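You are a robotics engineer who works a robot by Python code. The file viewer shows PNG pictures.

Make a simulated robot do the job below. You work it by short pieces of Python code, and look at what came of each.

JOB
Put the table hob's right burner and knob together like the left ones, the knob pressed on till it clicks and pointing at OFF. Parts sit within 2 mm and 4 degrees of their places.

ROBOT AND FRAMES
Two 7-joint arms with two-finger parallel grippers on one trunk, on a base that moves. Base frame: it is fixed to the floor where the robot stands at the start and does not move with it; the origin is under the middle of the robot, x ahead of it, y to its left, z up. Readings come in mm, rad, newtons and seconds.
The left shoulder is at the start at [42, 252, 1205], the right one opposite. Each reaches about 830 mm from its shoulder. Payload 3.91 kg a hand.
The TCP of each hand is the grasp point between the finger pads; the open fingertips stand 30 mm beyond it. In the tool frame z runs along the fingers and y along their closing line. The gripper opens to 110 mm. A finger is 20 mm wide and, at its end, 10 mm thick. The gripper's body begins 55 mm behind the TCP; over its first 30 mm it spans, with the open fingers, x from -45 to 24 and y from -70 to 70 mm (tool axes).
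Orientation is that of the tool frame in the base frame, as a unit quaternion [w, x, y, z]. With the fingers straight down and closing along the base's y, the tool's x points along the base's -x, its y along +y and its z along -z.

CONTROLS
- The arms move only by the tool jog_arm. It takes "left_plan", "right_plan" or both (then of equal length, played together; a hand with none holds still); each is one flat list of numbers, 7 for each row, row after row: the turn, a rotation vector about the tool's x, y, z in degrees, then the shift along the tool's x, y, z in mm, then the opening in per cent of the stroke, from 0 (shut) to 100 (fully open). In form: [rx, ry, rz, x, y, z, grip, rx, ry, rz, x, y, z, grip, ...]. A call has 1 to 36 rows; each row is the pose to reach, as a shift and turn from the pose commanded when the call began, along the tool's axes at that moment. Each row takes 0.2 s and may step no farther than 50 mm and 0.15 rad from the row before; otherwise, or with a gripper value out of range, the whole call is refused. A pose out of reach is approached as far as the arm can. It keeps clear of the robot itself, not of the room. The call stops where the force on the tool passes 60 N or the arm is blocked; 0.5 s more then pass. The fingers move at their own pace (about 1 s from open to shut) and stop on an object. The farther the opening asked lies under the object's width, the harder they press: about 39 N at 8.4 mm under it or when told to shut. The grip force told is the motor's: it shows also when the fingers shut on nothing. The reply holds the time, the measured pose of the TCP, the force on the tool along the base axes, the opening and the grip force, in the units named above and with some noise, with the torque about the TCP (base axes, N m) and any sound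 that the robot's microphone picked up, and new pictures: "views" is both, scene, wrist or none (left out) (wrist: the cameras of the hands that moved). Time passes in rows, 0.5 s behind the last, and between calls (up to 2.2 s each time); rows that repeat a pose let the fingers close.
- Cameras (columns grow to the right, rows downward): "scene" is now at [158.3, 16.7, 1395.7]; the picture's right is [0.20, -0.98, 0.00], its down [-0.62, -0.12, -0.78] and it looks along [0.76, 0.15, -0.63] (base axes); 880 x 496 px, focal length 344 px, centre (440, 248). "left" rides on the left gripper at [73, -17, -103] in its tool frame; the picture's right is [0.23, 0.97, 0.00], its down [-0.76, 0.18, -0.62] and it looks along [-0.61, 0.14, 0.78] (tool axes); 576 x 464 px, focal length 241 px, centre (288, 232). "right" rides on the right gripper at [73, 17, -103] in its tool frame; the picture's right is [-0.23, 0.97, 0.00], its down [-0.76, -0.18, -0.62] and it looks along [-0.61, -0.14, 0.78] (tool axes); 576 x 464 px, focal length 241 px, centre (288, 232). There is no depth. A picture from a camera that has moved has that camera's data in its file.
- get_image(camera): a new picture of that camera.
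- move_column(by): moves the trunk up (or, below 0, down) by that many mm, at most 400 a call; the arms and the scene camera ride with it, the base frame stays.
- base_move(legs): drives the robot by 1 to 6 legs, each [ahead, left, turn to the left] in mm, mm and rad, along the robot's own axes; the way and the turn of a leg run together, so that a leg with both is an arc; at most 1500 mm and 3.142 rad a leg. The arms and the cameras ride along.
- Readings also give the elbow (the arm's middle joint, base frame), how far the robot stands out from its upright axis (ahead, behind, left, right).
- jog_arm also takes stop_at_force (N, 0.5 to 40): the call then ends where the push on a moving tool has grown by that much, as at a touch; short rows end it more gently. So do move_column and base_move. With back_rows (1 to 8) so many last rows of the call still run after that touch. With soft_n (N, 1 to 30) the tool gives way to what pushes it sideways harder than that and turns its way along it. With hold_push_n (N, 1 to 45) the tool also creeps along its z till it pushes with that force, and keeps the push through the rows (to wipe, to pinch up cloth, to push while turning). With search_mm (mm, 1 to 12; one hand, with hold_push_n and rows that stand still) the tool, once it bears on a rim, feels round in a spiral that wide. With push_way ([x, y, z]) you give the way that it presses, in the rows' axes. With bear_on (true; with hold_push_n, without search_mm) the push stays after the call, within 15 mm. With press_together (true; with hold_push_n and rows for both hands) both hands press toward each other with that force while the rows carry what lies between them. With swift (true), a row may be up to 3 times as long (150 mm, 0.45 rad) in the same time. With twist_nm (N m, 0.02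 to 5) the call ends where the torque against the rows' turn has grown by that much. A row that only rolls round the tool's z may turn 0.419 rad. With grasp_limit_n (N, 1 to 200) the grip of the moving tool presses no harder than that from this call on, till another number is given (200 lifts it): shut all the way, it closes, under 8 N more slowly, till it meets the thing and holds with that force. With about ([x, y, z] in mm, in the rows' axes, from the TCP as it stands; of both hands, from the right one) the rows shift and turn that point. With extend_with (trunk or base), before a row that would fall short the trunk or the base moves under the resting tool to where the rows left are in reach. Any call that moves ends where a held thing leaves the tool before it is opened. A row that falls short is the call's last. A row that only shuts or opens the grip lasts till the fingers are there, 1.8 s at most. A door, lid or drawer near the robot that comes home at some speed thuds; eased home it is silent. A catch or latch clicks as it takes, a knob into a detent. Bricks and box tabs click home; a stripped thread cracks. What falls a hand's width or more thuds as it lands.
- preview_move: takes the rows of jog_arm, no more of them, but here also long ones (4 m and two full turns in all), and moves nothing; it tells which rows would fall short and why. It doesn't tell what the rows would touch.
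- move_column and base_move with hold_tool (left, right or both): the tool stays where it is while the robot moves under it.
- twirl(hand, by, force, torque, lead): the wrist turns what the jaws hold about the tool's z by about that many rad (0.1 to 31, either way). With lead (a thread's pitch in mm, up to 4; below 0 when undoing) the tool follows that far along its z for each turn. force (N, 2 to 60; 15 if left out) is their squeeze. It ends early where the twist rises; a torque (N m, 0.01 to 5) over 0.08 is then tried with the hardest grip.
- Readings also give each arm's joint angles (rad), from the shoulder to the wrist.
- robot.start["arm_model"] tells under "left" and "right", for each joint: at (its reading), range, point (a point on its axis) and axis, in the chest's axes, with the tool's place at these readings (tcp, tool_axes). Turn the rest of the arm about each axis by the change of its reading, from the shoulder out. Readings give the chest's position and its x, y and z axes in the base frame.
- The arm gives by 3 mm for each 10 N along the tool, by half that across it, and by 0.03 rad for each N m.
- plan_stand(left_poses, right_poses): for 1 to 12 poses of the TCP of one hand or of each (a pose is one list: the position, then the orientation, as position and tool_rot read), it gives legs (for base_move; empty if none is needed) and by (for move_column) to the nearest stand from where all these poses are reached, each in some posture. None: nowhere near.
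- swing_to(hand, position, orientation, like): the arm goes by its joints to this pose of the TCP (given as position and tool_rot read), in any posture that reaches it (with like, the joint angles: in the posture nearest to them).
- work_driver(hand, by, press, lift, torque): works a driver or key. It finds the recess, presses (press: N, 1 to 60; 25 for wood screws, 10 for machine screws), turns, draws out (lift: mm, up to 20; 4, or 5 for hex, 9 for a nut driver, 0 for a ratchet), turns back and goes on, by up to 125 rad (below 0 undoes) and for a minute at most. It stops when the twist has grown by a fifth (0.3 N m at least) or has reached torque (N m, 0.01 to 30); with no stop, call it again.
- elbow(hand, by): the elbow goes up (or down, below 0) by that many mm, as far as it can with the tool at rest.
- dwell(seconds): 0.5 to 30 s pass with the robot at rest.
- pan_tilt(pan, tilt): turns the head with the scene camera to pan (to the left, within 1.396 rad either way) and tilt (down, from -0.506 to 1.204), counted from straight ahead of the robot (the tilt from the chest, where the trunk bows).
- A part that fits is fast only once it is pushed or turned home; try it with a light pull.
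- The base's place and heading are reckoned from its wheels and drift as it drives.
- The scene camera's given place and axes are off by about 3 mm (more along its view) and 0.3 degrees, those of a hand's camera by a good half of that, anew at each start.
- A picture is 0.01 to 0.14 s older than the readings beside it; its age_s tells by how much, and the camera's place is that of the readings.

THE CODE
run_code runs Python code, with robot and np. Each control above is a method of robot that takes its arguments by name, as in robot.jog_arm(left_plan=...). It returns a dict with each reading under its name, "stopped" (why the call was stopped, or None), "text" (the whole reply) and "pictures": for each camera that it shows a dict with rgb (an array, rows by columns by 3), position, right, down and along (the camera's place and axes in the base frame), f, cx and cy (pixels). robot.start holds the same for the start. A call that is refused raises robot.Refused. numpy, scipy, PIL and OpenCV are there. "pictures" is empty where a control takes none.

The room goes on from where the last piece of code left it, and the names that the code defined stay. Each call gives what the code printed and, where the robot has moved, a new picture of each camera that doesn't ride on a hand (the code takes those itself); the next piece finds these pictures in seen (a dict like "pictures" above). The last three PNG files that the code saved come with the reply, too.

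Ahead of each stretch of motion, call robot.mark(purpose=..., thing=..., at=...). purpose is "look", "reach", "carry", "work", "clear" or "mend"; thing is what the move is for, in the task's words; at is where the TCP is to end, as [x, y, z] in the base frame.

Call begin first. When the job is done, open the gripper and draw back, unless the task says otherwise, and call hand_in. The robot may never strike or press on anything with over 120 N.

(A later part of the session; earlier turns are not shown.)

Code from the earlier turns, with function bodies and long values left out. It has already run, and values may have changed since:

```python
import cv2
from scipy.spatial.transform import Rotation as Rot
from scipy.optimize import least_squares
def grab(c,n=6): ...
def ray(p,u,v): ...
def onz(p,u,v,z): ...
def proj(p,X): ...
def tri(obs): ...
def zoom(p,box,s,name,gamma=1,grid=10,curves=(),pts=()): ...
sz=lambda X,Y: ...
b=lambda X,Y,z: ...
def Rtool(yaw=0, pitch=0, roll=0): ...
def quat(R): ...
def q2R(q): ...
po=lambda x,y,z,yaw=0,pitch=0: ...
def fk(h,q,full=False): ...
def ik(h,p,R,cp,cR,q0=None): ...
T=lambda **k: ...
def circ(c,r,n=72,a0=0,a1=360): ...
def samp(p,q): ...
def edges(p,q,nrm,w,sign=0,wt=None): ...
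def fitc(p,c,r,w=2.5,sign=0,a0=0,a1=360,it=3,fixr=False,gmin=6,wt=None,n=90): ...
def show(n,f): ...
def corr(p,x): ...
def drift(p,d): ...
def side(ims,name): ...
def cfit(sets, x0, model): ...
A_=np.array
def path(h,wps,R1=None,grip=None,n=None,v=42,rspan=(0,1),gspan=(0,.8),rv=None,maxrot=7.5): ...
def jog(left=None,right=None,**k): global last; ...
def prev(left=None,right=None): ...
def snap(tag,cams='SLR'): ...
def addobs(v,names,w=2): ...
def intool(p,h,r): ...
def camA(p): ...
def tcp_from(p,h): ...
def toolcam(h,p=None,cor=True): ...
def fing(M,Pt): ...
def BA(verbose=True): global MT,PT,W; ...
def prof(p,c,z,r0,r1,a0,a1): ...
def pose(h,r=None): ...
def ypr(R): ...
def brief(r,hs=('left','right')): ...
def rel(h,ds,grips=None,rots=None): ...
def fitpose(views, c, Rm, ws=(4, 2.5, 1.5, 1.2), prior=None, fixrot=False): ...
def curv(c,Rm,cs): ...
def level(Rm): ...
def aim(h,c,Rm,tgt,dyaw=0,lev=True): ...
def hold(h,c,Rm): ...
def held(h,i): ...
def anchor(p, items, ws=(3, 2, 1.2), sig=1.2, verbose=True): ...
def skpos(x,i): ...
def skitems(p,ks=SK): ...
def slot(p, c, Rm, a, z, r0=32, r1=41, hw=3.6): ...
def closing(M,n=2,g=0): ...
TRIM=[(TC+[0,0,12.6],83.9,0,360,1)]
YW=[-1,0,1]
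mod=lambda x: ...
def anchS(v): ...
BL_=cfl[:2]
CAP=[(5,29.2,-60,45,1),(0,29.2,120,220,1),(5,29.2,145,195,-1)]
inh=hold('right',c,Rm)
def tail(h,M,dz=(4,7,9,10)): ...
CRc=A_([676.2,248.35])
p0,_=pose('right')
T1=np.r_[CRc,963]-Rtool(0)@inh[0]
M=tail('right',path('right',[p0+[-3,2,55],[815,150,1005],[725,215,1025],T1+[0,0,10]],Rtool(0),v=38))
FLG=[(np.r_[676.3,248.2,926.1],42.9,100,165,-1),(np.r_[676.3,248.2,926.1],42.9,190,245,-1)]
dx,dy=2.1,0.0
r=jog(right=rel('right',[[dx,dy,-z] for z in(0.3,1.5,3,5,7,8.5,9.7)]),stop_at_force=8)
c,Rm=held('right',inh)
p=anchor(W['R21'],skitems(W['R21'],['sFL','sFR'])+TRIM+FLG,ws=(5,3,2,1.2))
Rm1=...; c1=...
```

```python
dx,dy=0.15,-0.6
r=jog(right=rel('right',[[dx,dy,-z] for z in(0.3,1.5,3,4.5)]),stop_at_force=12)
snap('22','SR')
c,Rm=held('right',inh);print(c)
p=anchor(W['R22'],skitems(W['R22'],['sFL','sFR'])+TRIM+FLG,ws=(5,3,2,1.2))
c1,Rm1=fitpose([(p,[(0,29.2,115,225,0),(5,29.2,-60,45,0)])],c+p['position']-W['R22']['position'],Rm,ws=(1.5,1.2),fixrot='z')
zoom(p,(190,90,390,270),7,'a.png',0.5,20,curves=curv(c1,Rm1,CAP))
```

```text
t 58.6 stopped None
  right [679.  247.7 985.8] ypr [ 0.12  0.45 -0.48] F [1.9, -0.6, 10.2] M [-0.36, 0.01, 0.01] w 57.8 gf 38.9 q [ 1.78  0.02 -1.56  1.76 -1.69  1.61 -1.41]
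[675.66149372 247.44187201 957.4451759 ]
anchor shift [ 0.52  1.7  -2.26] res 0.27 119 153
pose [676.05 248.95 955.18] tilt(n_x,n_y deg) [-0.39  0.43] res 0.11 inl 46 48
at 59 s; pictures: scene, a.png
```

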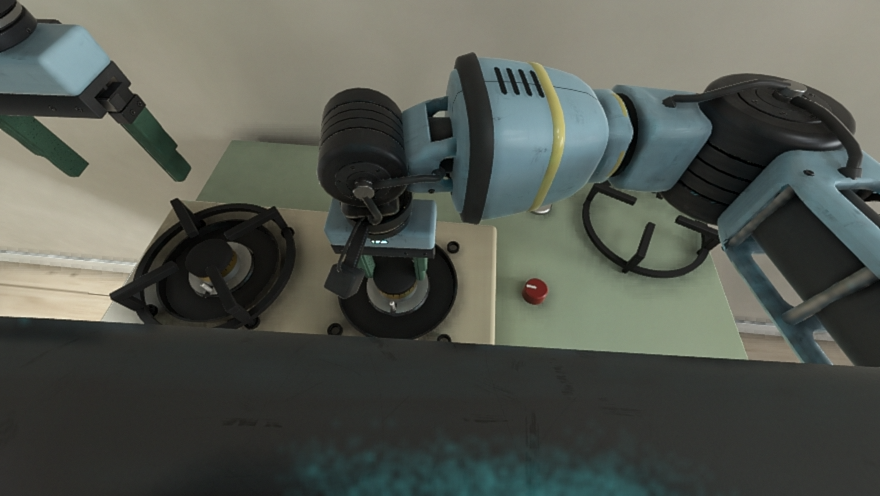

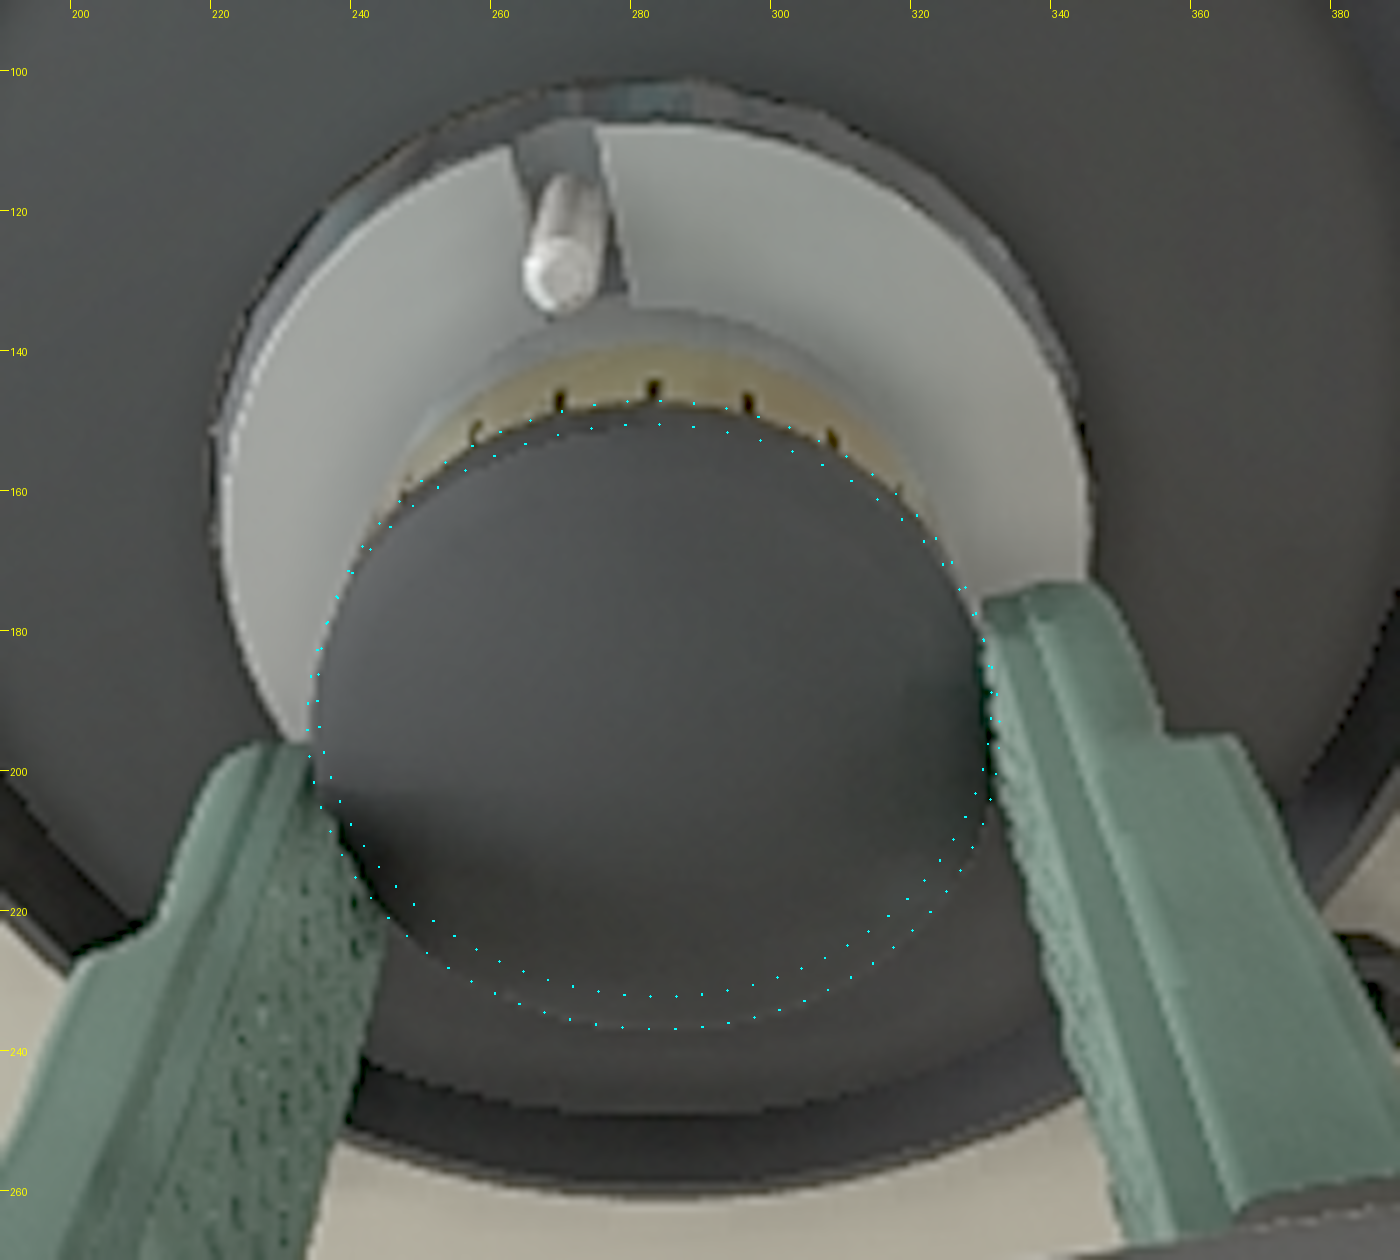

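```python
zoom(W['R3'],(105,95,295,255),9,'a.png',0.45,10)
zoom(W['S9'],(575,160,735,285),10,'b.png',0.45,10)
side([zoom(W['R16'],(0,250,120,330),7,None,0.45,10),zoom(W['L6'],(0,150,140,330),5,None,0.45,10)],'c.png')
```

```text
at 59 s; pictures: a.png, b.png, c.png
```

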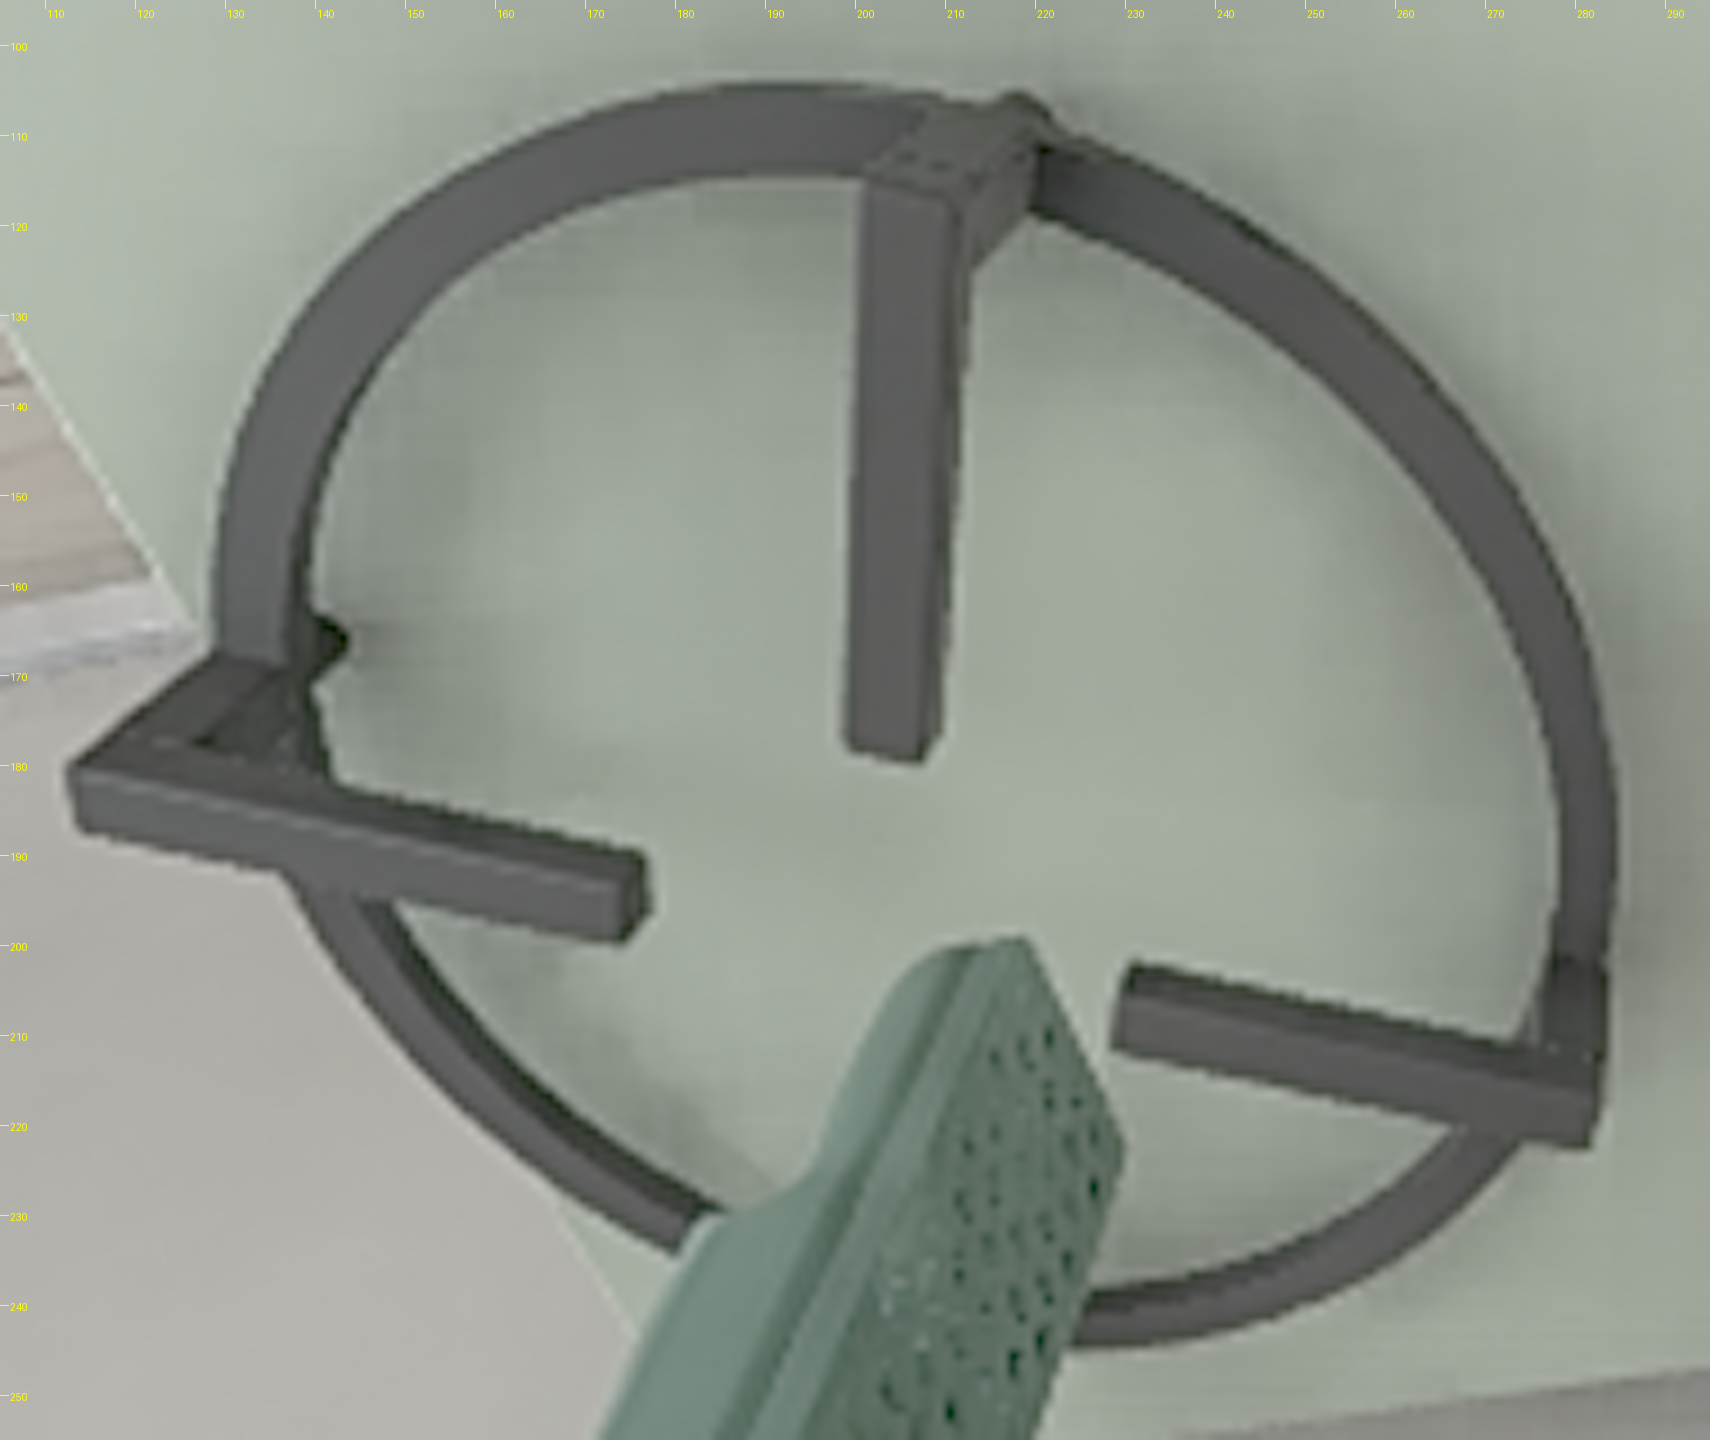

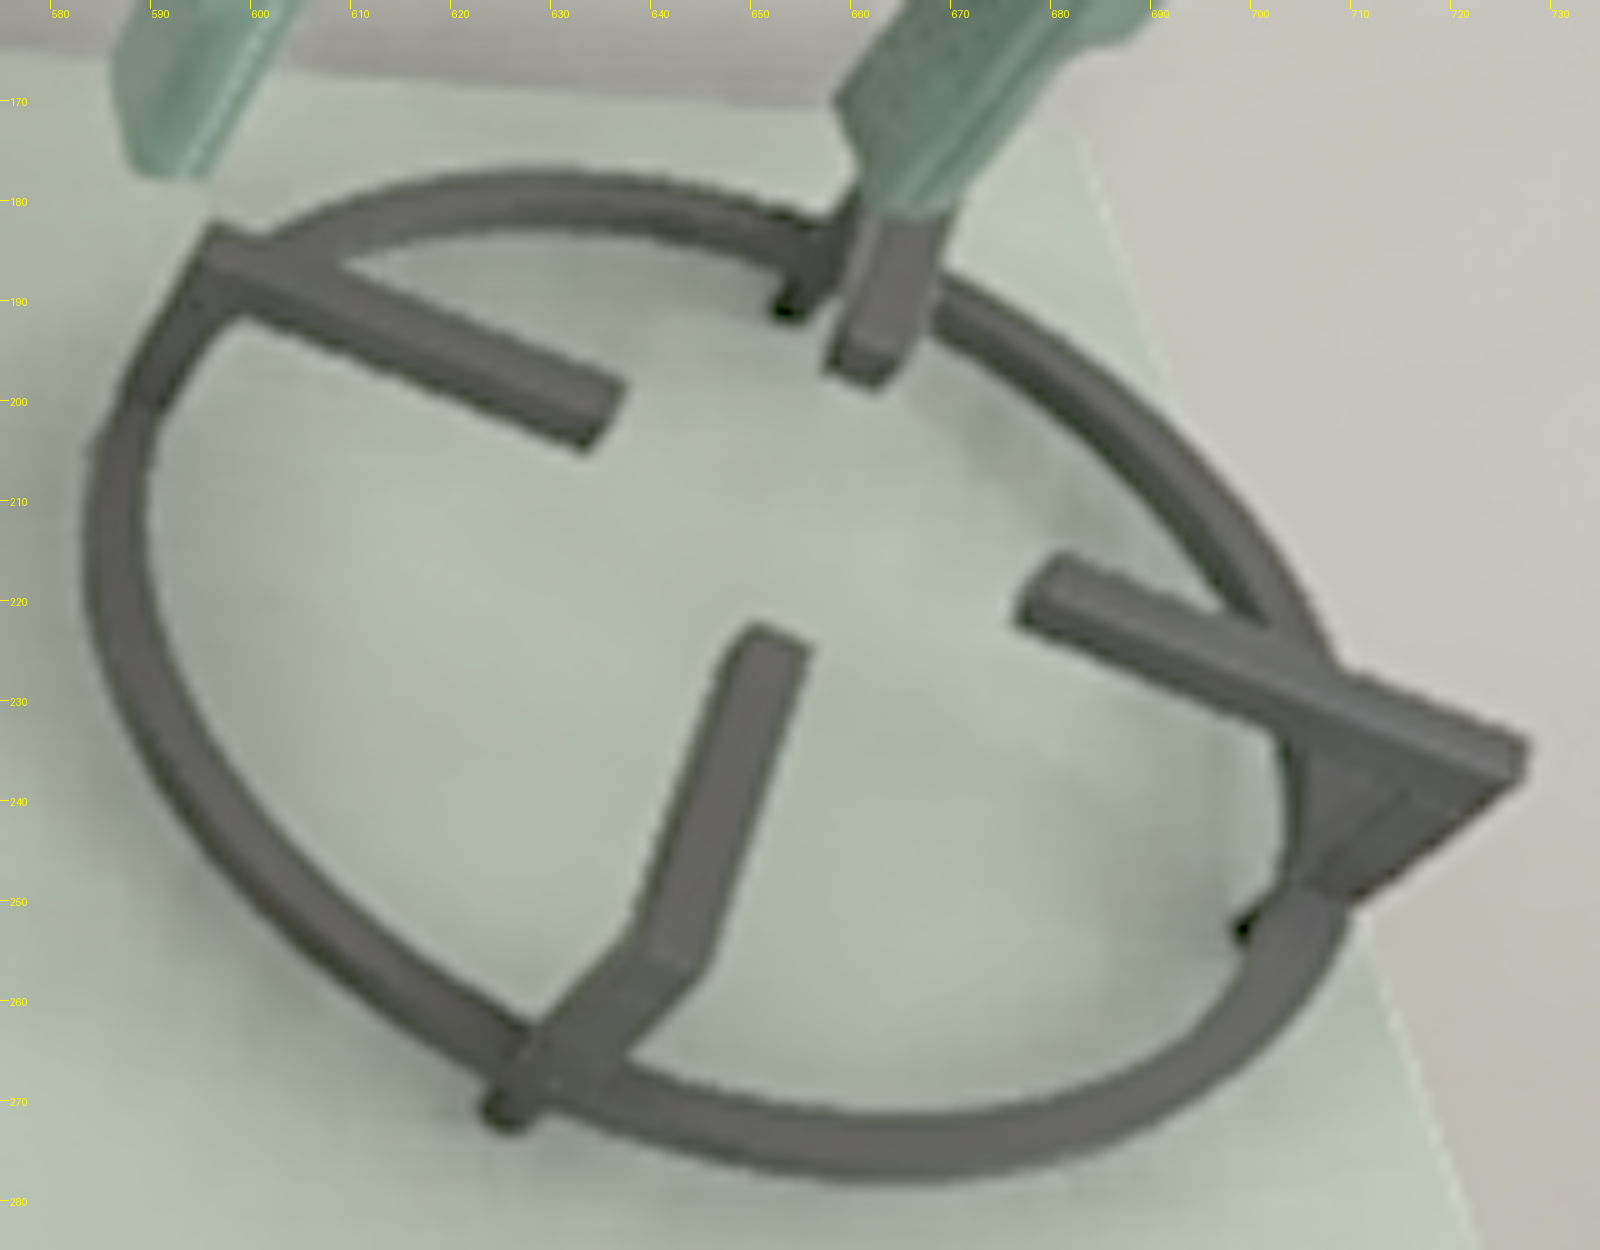

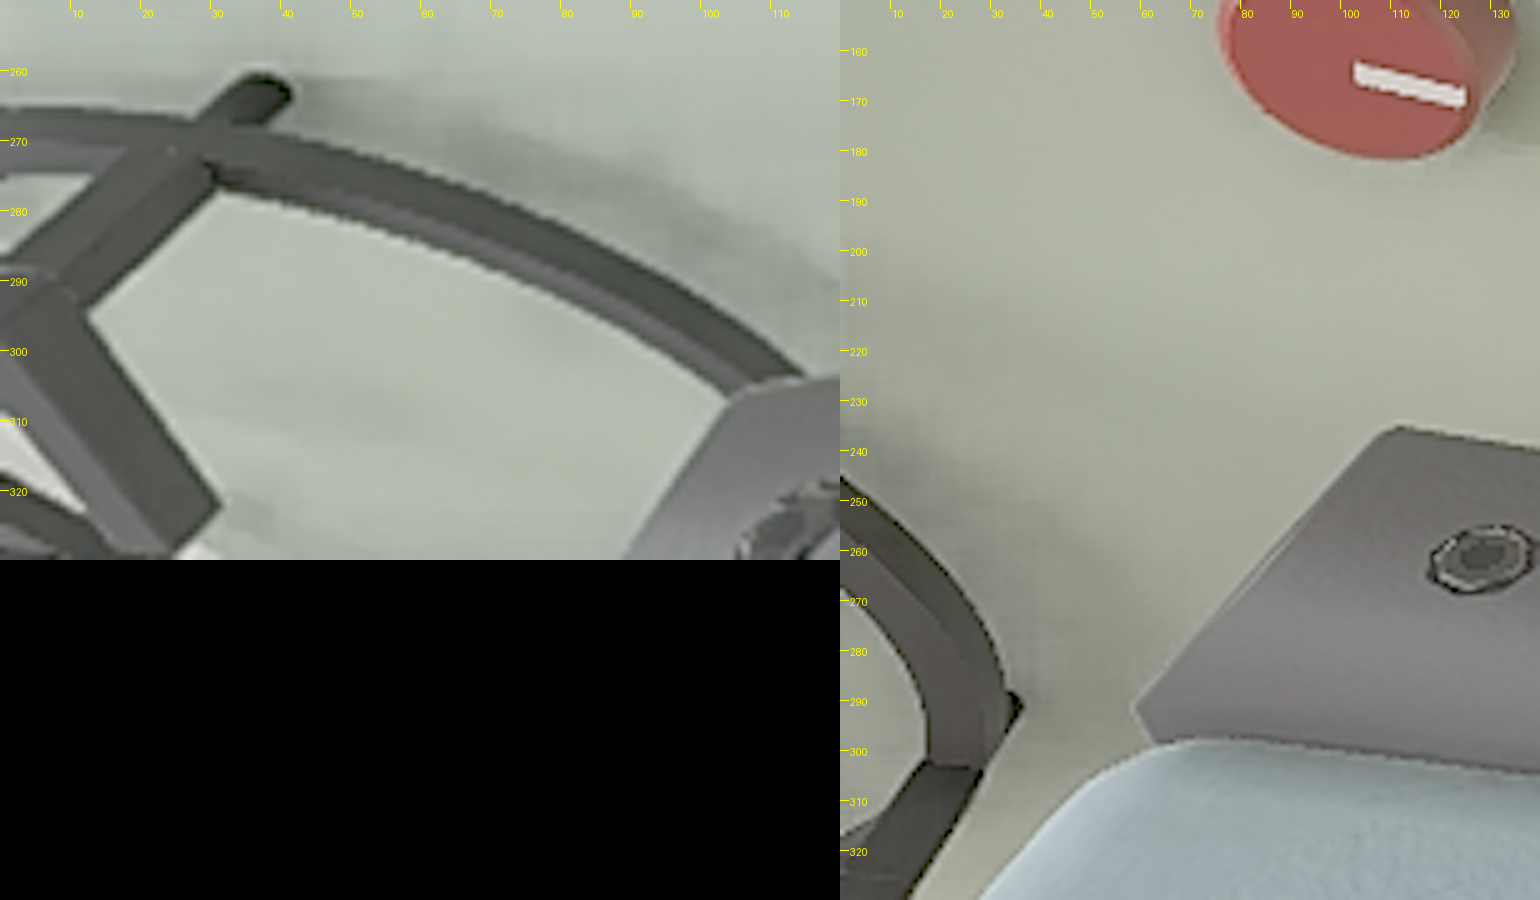

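```python
prs=[((207.4,179.8),(650.3,222)),((199,178.2),(656.3,224.5)),((281.5,222.5),(596.5,182)),((228.3,211.5),(637.7,198.2)),((174.2,199.8),(681,215)),((113.5,187.2),(728.2,233.7))]
Q=A_([tri([(W['R3'],*a_),(W['S9'],*b_)])[0] for a_,b_ in prs]);print(Q)
def grate(s):
    ri,ro,z0,z1,rt,hw,za,zb=s
    P_=[];T_=[];F_=[]
    for r_ in(ri,ro):
        for z in(z0,z1):
            X=circ([0,0,z],r_,120);P_.append(X);T_.append(np.c_[-X[:,1],X[:,0],0*X[:,0]]/r_)
    for i in range(60):
        F_.append(np.vstack([circ([0,0,z],r_,2,6*i,6*i+12) for r_ in(ri,ro) for z in(z0,z1)]))
    for k in range(4):
        Rk=Rot.from_euler('z',90*k,degrees=True).as_matrix()
        def seg(a,b,n):
            a,b=A_(a,float),A_(b,float);t=(np.arange(n)+.5)/n if n>2 else A_([.4,.6]);P_.append((a+np.outer(t,b-a))@Rk.T);T_.append(np.tile(Rk@(b-a)/np.linalg.norm(b-a),(len(t),1)))
        for y in(-hw,hw):
            for z in(za,zb):seg([rt,y,z],[ro,y,z],14)
            for x in(ri,ro):seg([x,y,z1],[x,y,zb],7)
            seg([rt,y,za],[rt,y,zb],2)
        for z in(za,zb):seg([rt,-hw,z],[rt,hw,z],2)
        seg([ro,-hw,zb],[ro,hw,zb],2)
        F_.append(A_([[x,y,z] for x in(rt,ro) for y in(-hw,hw) for z in(za,zb)])@Rk.T)
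        F_.append(A_([[x,y,z] for x in(ri,ro) for y in(-hw,hw) for z in(z1,zb)])@Rk.T)
        F_.append(np.vstack([circ([(ri+ro)/2,0,z],4,10) for z in(0,z0)])@Rk.T)
    return np.vstack(P_),np.vstack(T_),F_
def silfit(pics,model,s,c,Rm,free,ws=(4,2.5,1.5,1.2),excl=None,gmin=8):
    # free: indices into [tx,ty,tz,rx,ry,rz,shape...]
    s=A_(s,float);c=A_(c,float)
    for w in ws:
        P_,T_,F_=model(s);D=[]
        for ip,p in enumerate(pics):
            H,Wd=p['rgb'].shape[:2];m=np.zeros((H*4,Wd*4),np.uint8)
            for F in F_:
                Y=F@Rm.T+c
                if ((Y-p['position'])@p['along']).min()<10:continue
                cv2.fillConvexPoly(m,cv2.convexHull(np.clip(proj(p,Y)*4,-9000,9000).astype(np.int32)),1)
            X=P_@Rm.T+c;q=proj(p,X);t=proj(p,X+.1*T_@Rm.T)-q;nr=np.c_[t[:,1],-t[:,0]];nr/=np.linalg.norm(nr,axis=1)[:,None]
            at=lambda q:m[np.clip((q[:,1]*4).astype(int),0,H*4-1),np.clip((q[:,0]*4).astype(int),0,Wd*4-1)].astype(int)
            sg=at(q-.6*nr)-at(q+.6*nr);nr*=sg[:,None]
            ok=(sg!=0)&(at(q+2.5*nr)==0)&(q[:,0]>3)&(q[:,1]>3)&(q[:,0]<Wd-3)&(q[:,1]<H-3)&((X-p['position'])@p['along']>10)
            if excl and excl[ip]:ok&=~excl[ip](q)
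            idx=np.where(ok)[0];e,g=edges(p,q[idx],nr[idx],w,1);k=g>gmin;D.append((p,idx[k],e[k],nr[idx][k]))
        def f(y):
            x=np.zeros(6+len(s));x[free]=y;P2=model(s+x[6:])[0] if max(free)>5 else P_
            X=P2@(Rot.from_rotvec(x[3:6],degrees=True).as_matrix()@Rm).T+c+x[:3]
            return np.concatenate([((proj(p,X[i])-e)*nr).sum(1) for p,i,e,nr in D])
        so=least_squares(f,np.zeros(len(free)),loss='cauchy',f_scale=w/4);x=np.zeros(6+len(s));x[free]=so.x
        c=c+x[:3];Rm=Rot.from_rotvec(x[3:6],degrees=True).as_matrix()@Rm;s=s+x[6:]
    print('sil',c.round(2),'ZYX',Rot.from_matrix(Rm).as_euler('ZYX',degrees=True).round(2),s.round(2) if max(free)>5 else '','res',np.median(abs(so.fun)).round(2),(abs(so.fun)<.6).sum(),len(so.fun))
    return s,c,Rm
d=Q[2]-Q[5];yg=np.degrees(np.arctan2(d[1],d[0]))-90;Rz=lambda a:Rot.from_euler('z',a,degrees=True).as_matrix()
cg=(Q[2]+Q[5])/2-Rz(yg)@[4,0,0];zt_=Q[:,2].mean()-848;cg[2]=848;print(cg,yg,zt_)
GS=[98.3,108.3,14,22,30,4,zt_-10,zt_]
GS,cg,Rg=silfit([W['R3'],W['S9'],W['S3'],W['R2'],W['L2']],grate,GS,cg,Rz(yg),[0,1,5]+list(range(6,14)),ws=(4,3,2,1.5,1.2))
zoom(W['R3'],(105,95,295,255),7,'a.png',0.45,10,curves=[grate(GS)[0]@Rg.T+cg])
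_,cgl,Rgl=silfit([W['L2'],W['S3']],grate,GS,np.r_[BL_,917.3],Rz(42.35),[0,1,2,3,4,5])
```

```text
[[ 820.3 -148.5  910.1]
 [ 816.7 -158.1  908.8]
 [ 900.5  -74.9  913. ]
 [ 869.3 -140.2  910.6]
 [ 836.3 -201.5  911.9]
 [ 803.9 -267.5  910.2]]
[ 848.62452172 -169.40669158  848.        ] -26.636403294007152 62.76666666666654
sil [ 849.4  -169.83  848.  ] ZYX [-27.54   0.     0.  ] [ 97.9  108.15  15.62  23.09  34.76   5.34  51.94  61.99] res 0.19 1258 1357
sil [688.4  508.69 915.33] ZYX [ 4.246e+01 -2.600e-01 -2.000e-02]  res 0.2 520 575
at 59 s; pictures: a.png
```

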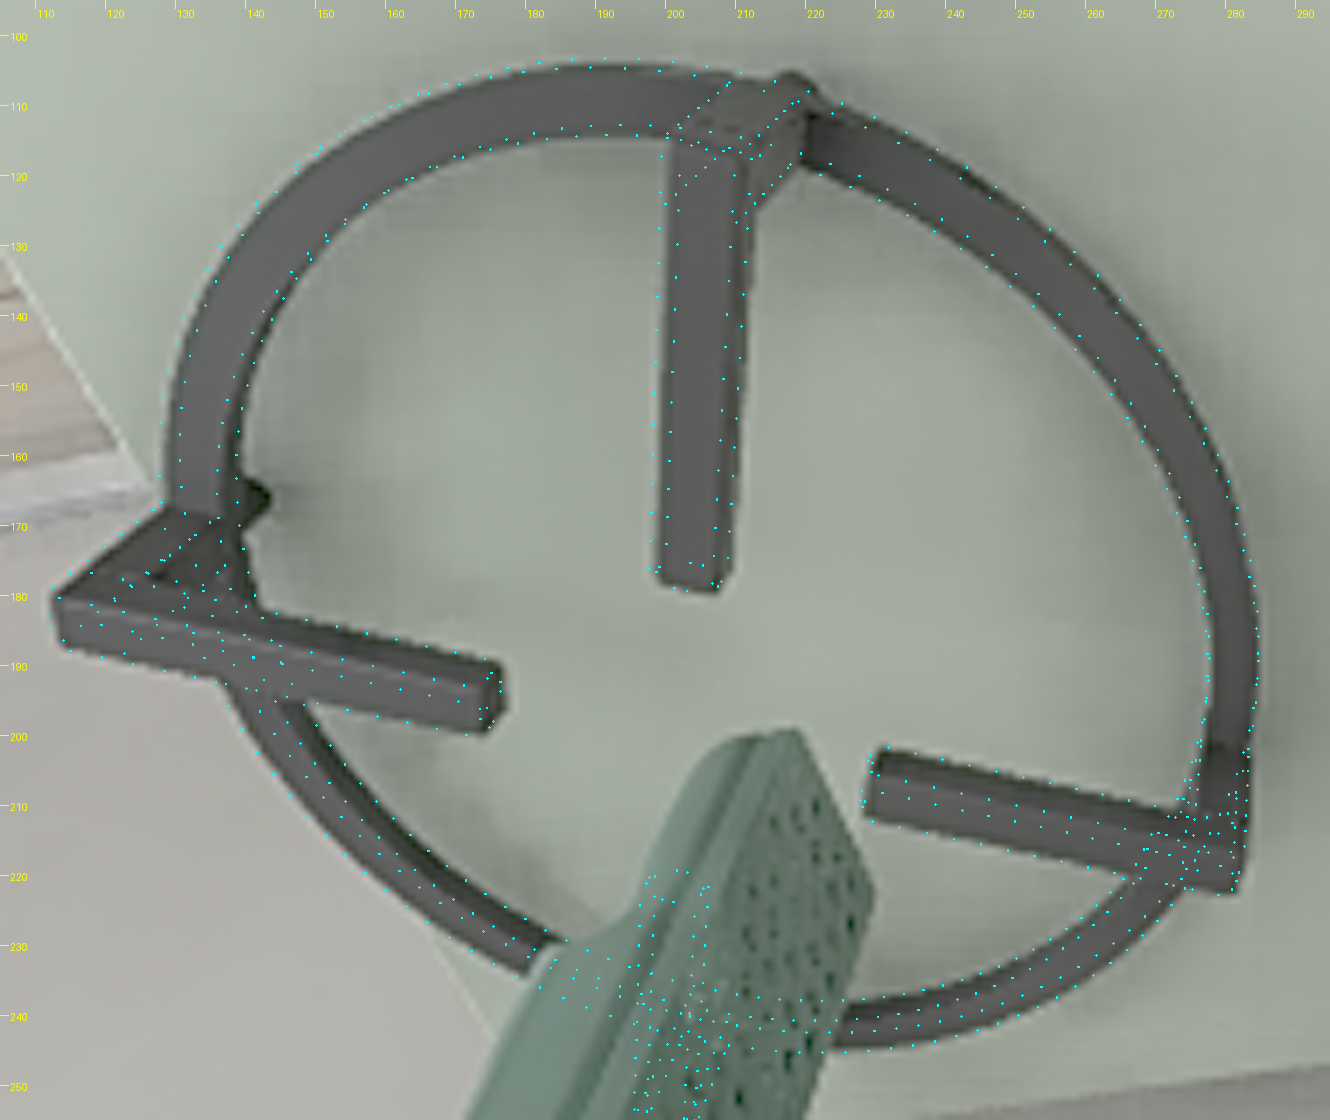

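```python
p0,_=pose('right')
robot.mark(purpose='clear',thing="right burner's cap",at=(p0+[0,0,22]).tolist())
r=jog(right=rel('right',[[0,0,3],[0,0,3],[0,0,8],[0,0,26]],[45,68,72,72]))
Ry=Rtool(62.46);GG=cg+Rz(62.46)@[45.5,0,71];Hc=GG+[0,0,34]
M=tail('right',path('right',[[715,175,1030],[845,-85,1015],Hc+[0,0,10]],Ry,grip=36,rspan=(.05,.95),gspan=(.15,.8)))
print(len(M),GG);r=prev(right=M)
if 'every row' in r['text']:
    robot.mark(purpose='reach',thing="right burner's pan support",at=GG.tolist())
    r=jog(right=M);snap('23','SRL')
    _,c1,Rm1=silfit([W['R23']],grate,GS,cg,Rg,[0,1,2,5],ws=(6,4,2,1.2))
    zoom(W['R23'],(0,0,576,300),3,'a.png',0.5,20,curves=[grate(GS)[0]@Rm1.T+c1])
    ps=anchS('S23')
    fitpose([(ps,[(0,29.2,120,280,0),(5,29.2,-60,100,0)])],np.r_[CRc,951.4],np.eye(3),ws=(2,1.2),fixrot='z')
    side([zoom(ps,(170,220,270,320),9,None,0.6,20),zoom(ps,(345,235,445,335),9,None,0.6,20)],'b.png')
    zoom(W['L23'],(0,0,400,230),4,'c.png',0.5,20)
```

```text
t 60.1 stopped None
  right [ 679.3  247.4 1005.9] ypr [ 0.07  0.28 -0.13] F [-0.4, -0.2, 0.0] M [0.01, -0.02, -0.02] w 71.5 gf 0.1 q [ 1.81  0.03 -1.53  1.77 -1.65  1.63 -1.4 ]
19 [ 870.44016789 -129.48938318  919.        ]
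right hand would fall short: row 11, 12, 13, 14, 15, 16, 17, 18, 19 (row 11: joint 7 at its end (1 is at the shoulder); short by 19.0 mm and 0.052 rad; another posture of the arm reaches the last pose; with extend_with the robot looks for a place from which the rows are in reach)
at 60 s; pictures: scene
```

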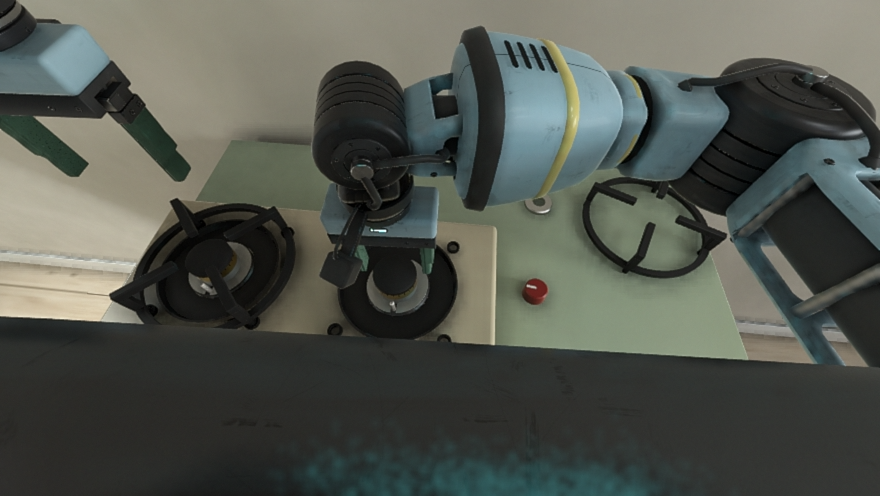

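```python
snap('23','SRL')
p=anchor(W['R23'],skitems(W['R23'],['sFL','sFR'])+TRIM+FLG,ws=(5,3,2,1.2));ps=anchS('S23')
pl=anchor(W['L23'],skitems(W['L23'],['sBL','sBR'])+TRIM,ws=(4,3,2,1.2))
c1,Rm1=fitpose([(p,[(0,29.2,100,240,0),(5,29.2,-90,70,0)]),(ps,[(0,29.2,120,280,0),(5,29.2,-60,100,0)])],np.r_[CRc,951.4],np.eye(3),ws=(2,1.2))
fitpose([(W['L2'],[(0,29.2,170,310,0),(5,29.2,-20,140,0)]),(ps,[(0,29.2,160,320,0)]),(W['S0'],[(0,29.2,140,300,0)])],np.r_[BL_,951.4],np.eye(3),ws=(2,1.2),fixrot=True)
side([zoom(ps,(170,220,270,320),7,None,0.6,20),zoom(ps,(345,235,445,335),7,None,0.6,20),zoom(p,(220,85,350,225),5,None,0.5,20,curves=curv(c1,Rm1,CAP))],'a.png')
zoom(pl,(0,0,400,230),4,'c.png',0.5,20)
Ry=Rtool(-27.54);GG=cg+Rz(-27.54)@[45.5,0,71];Hc=GG+[0,0,34]
M=tail('right',path('right',[[720,165,1030],[860,-140,1015],Hc+[0,0,10]],Ry,grip=36,rspan=(.05,.95),gspan=(.15,.8)))
print(len(M),GG);r=prev(right=M)
```

```text
anchor shift [ 0.21 -0.03 -1.3 ] res 0.21 126 160
anchor shift [0.18 0.57 0.26] res 0.1 85 90
anchor shift [ 0.01  0.95 -0.16] res 0.2 82 85
pose [676.43 249.16 954.1 ] tilt(n_x,n_y deg) [-1.66 -0.74] res 0.13 inl 133 139
pose [688.46 508.84 951.37] tilt(n_x,n_y deg) [0. 0.] res 0.32 inl 139 165
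21 [ 889.74675085 -190.87143149  919.        ]
every row is in reach
at 60 s; pictures: scene, c.png
```

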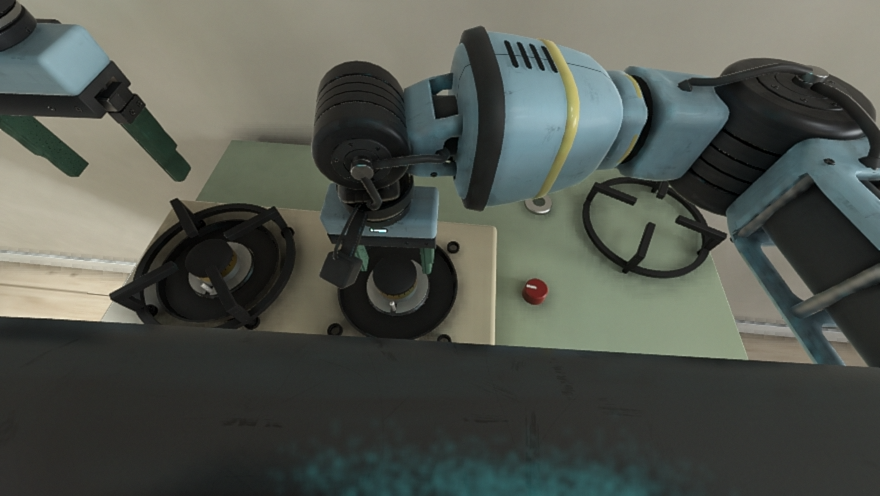

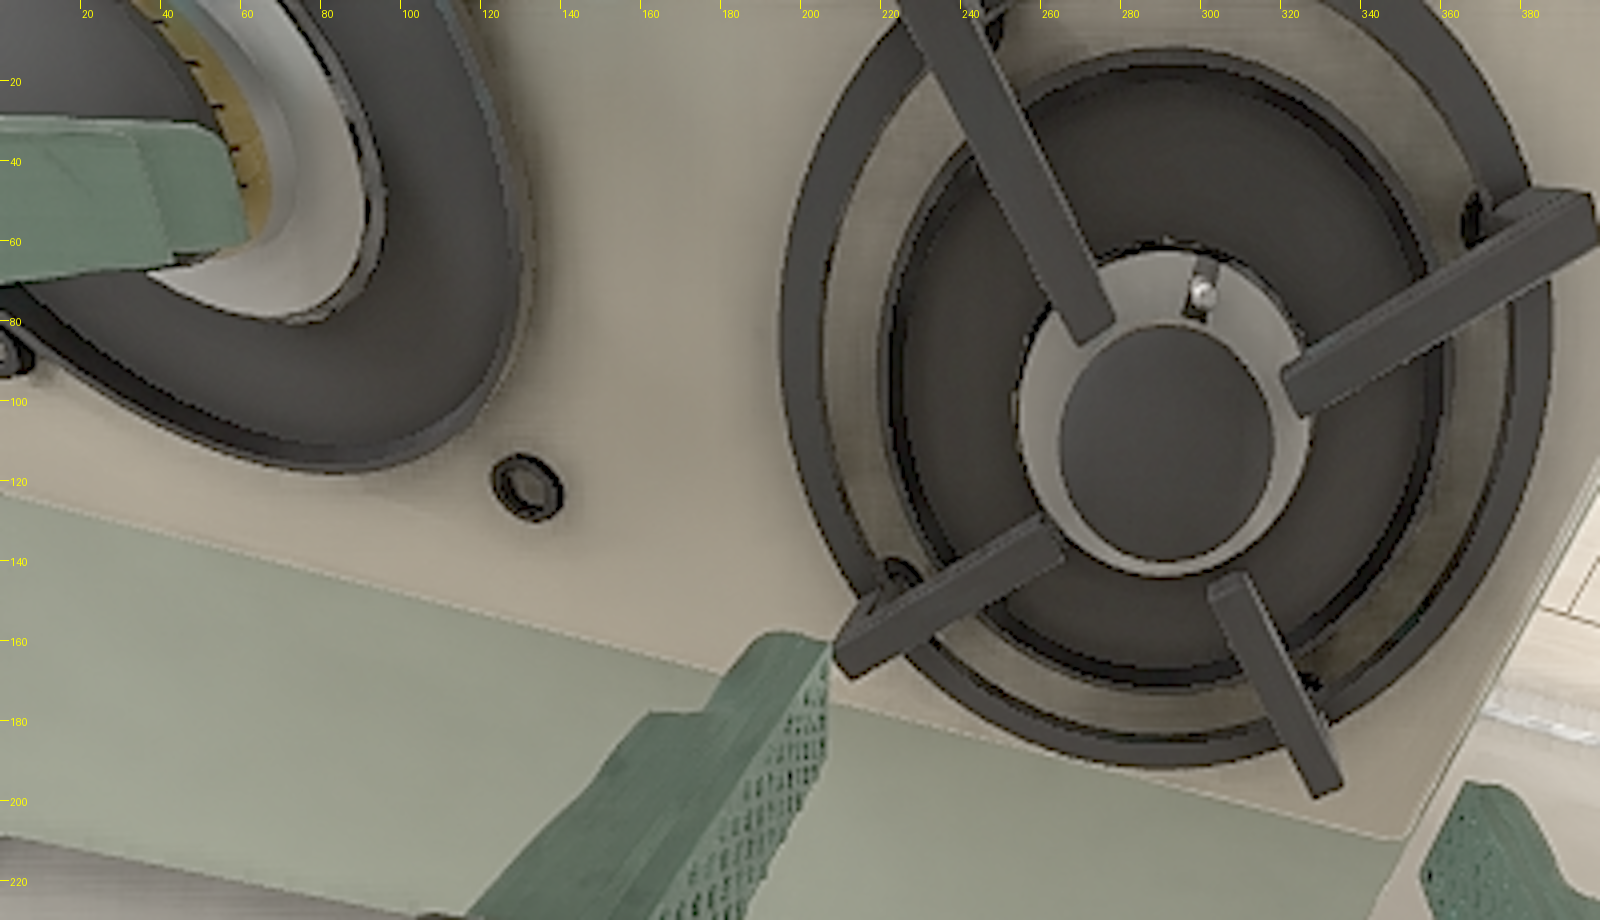

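```python
seat=curv(np.r_[CRc,951.4],np.eye(3),CAP[:2])+[circ(np.r_[CRc,939.3],29.1)]
side([zoom(p,(228,100,338,210),9,None,0.5,20,curves=seat),zoom(pl,(0,0,100,90),9,None,0.5,20,curves=seat)],'d.png')
side([zoom(ps,(365,245,430,320),14,None,0.5,20,curves=seat),zoom(W['L18'],(0,0,100,90),9,None,0.5,20,curves=seat)],'e.png')
CV=[(p,[(0,29.2,100,240,1),(5,29.2,-90,70,1)]),(ps,[(0,29.2,120,280,1)]),(pl,[(0,29.2,95,135,1)])]
fitpose(CV,np.r_[CRc,952.5],np.eye(3),ws=(3,2,1.2));fitpose(CV,np.r_[CRc,952.5],np.eye(3),ws=(3,2,1.2),fixrot=True)
fitpose([(p,[(0,29.1,110,230,YW)]),(ps,[(0,29.1,130,270,YW)]),(pl,[(0,29.1,60,140,YW)])],np.r_[CRc,939.3],np.eye(3),ws=(2,1.2),fixrot=True)
```

```text
pose [676.65 248.96 952.14] tilt(n_x,n_y deg) [0.9  1.93] res 0.11 inl 108 111
pose [676.91 249.12 951.59] tilt(n_x,n_y deg) [0. 0.] res 0.19 inl 109 113
pose [676.97 248.83 939.15] tilt(n_x,n_y deg) [0. 0.] res 0.12 inl 107 108
at 60 s; pictures: d.png, e.png
```

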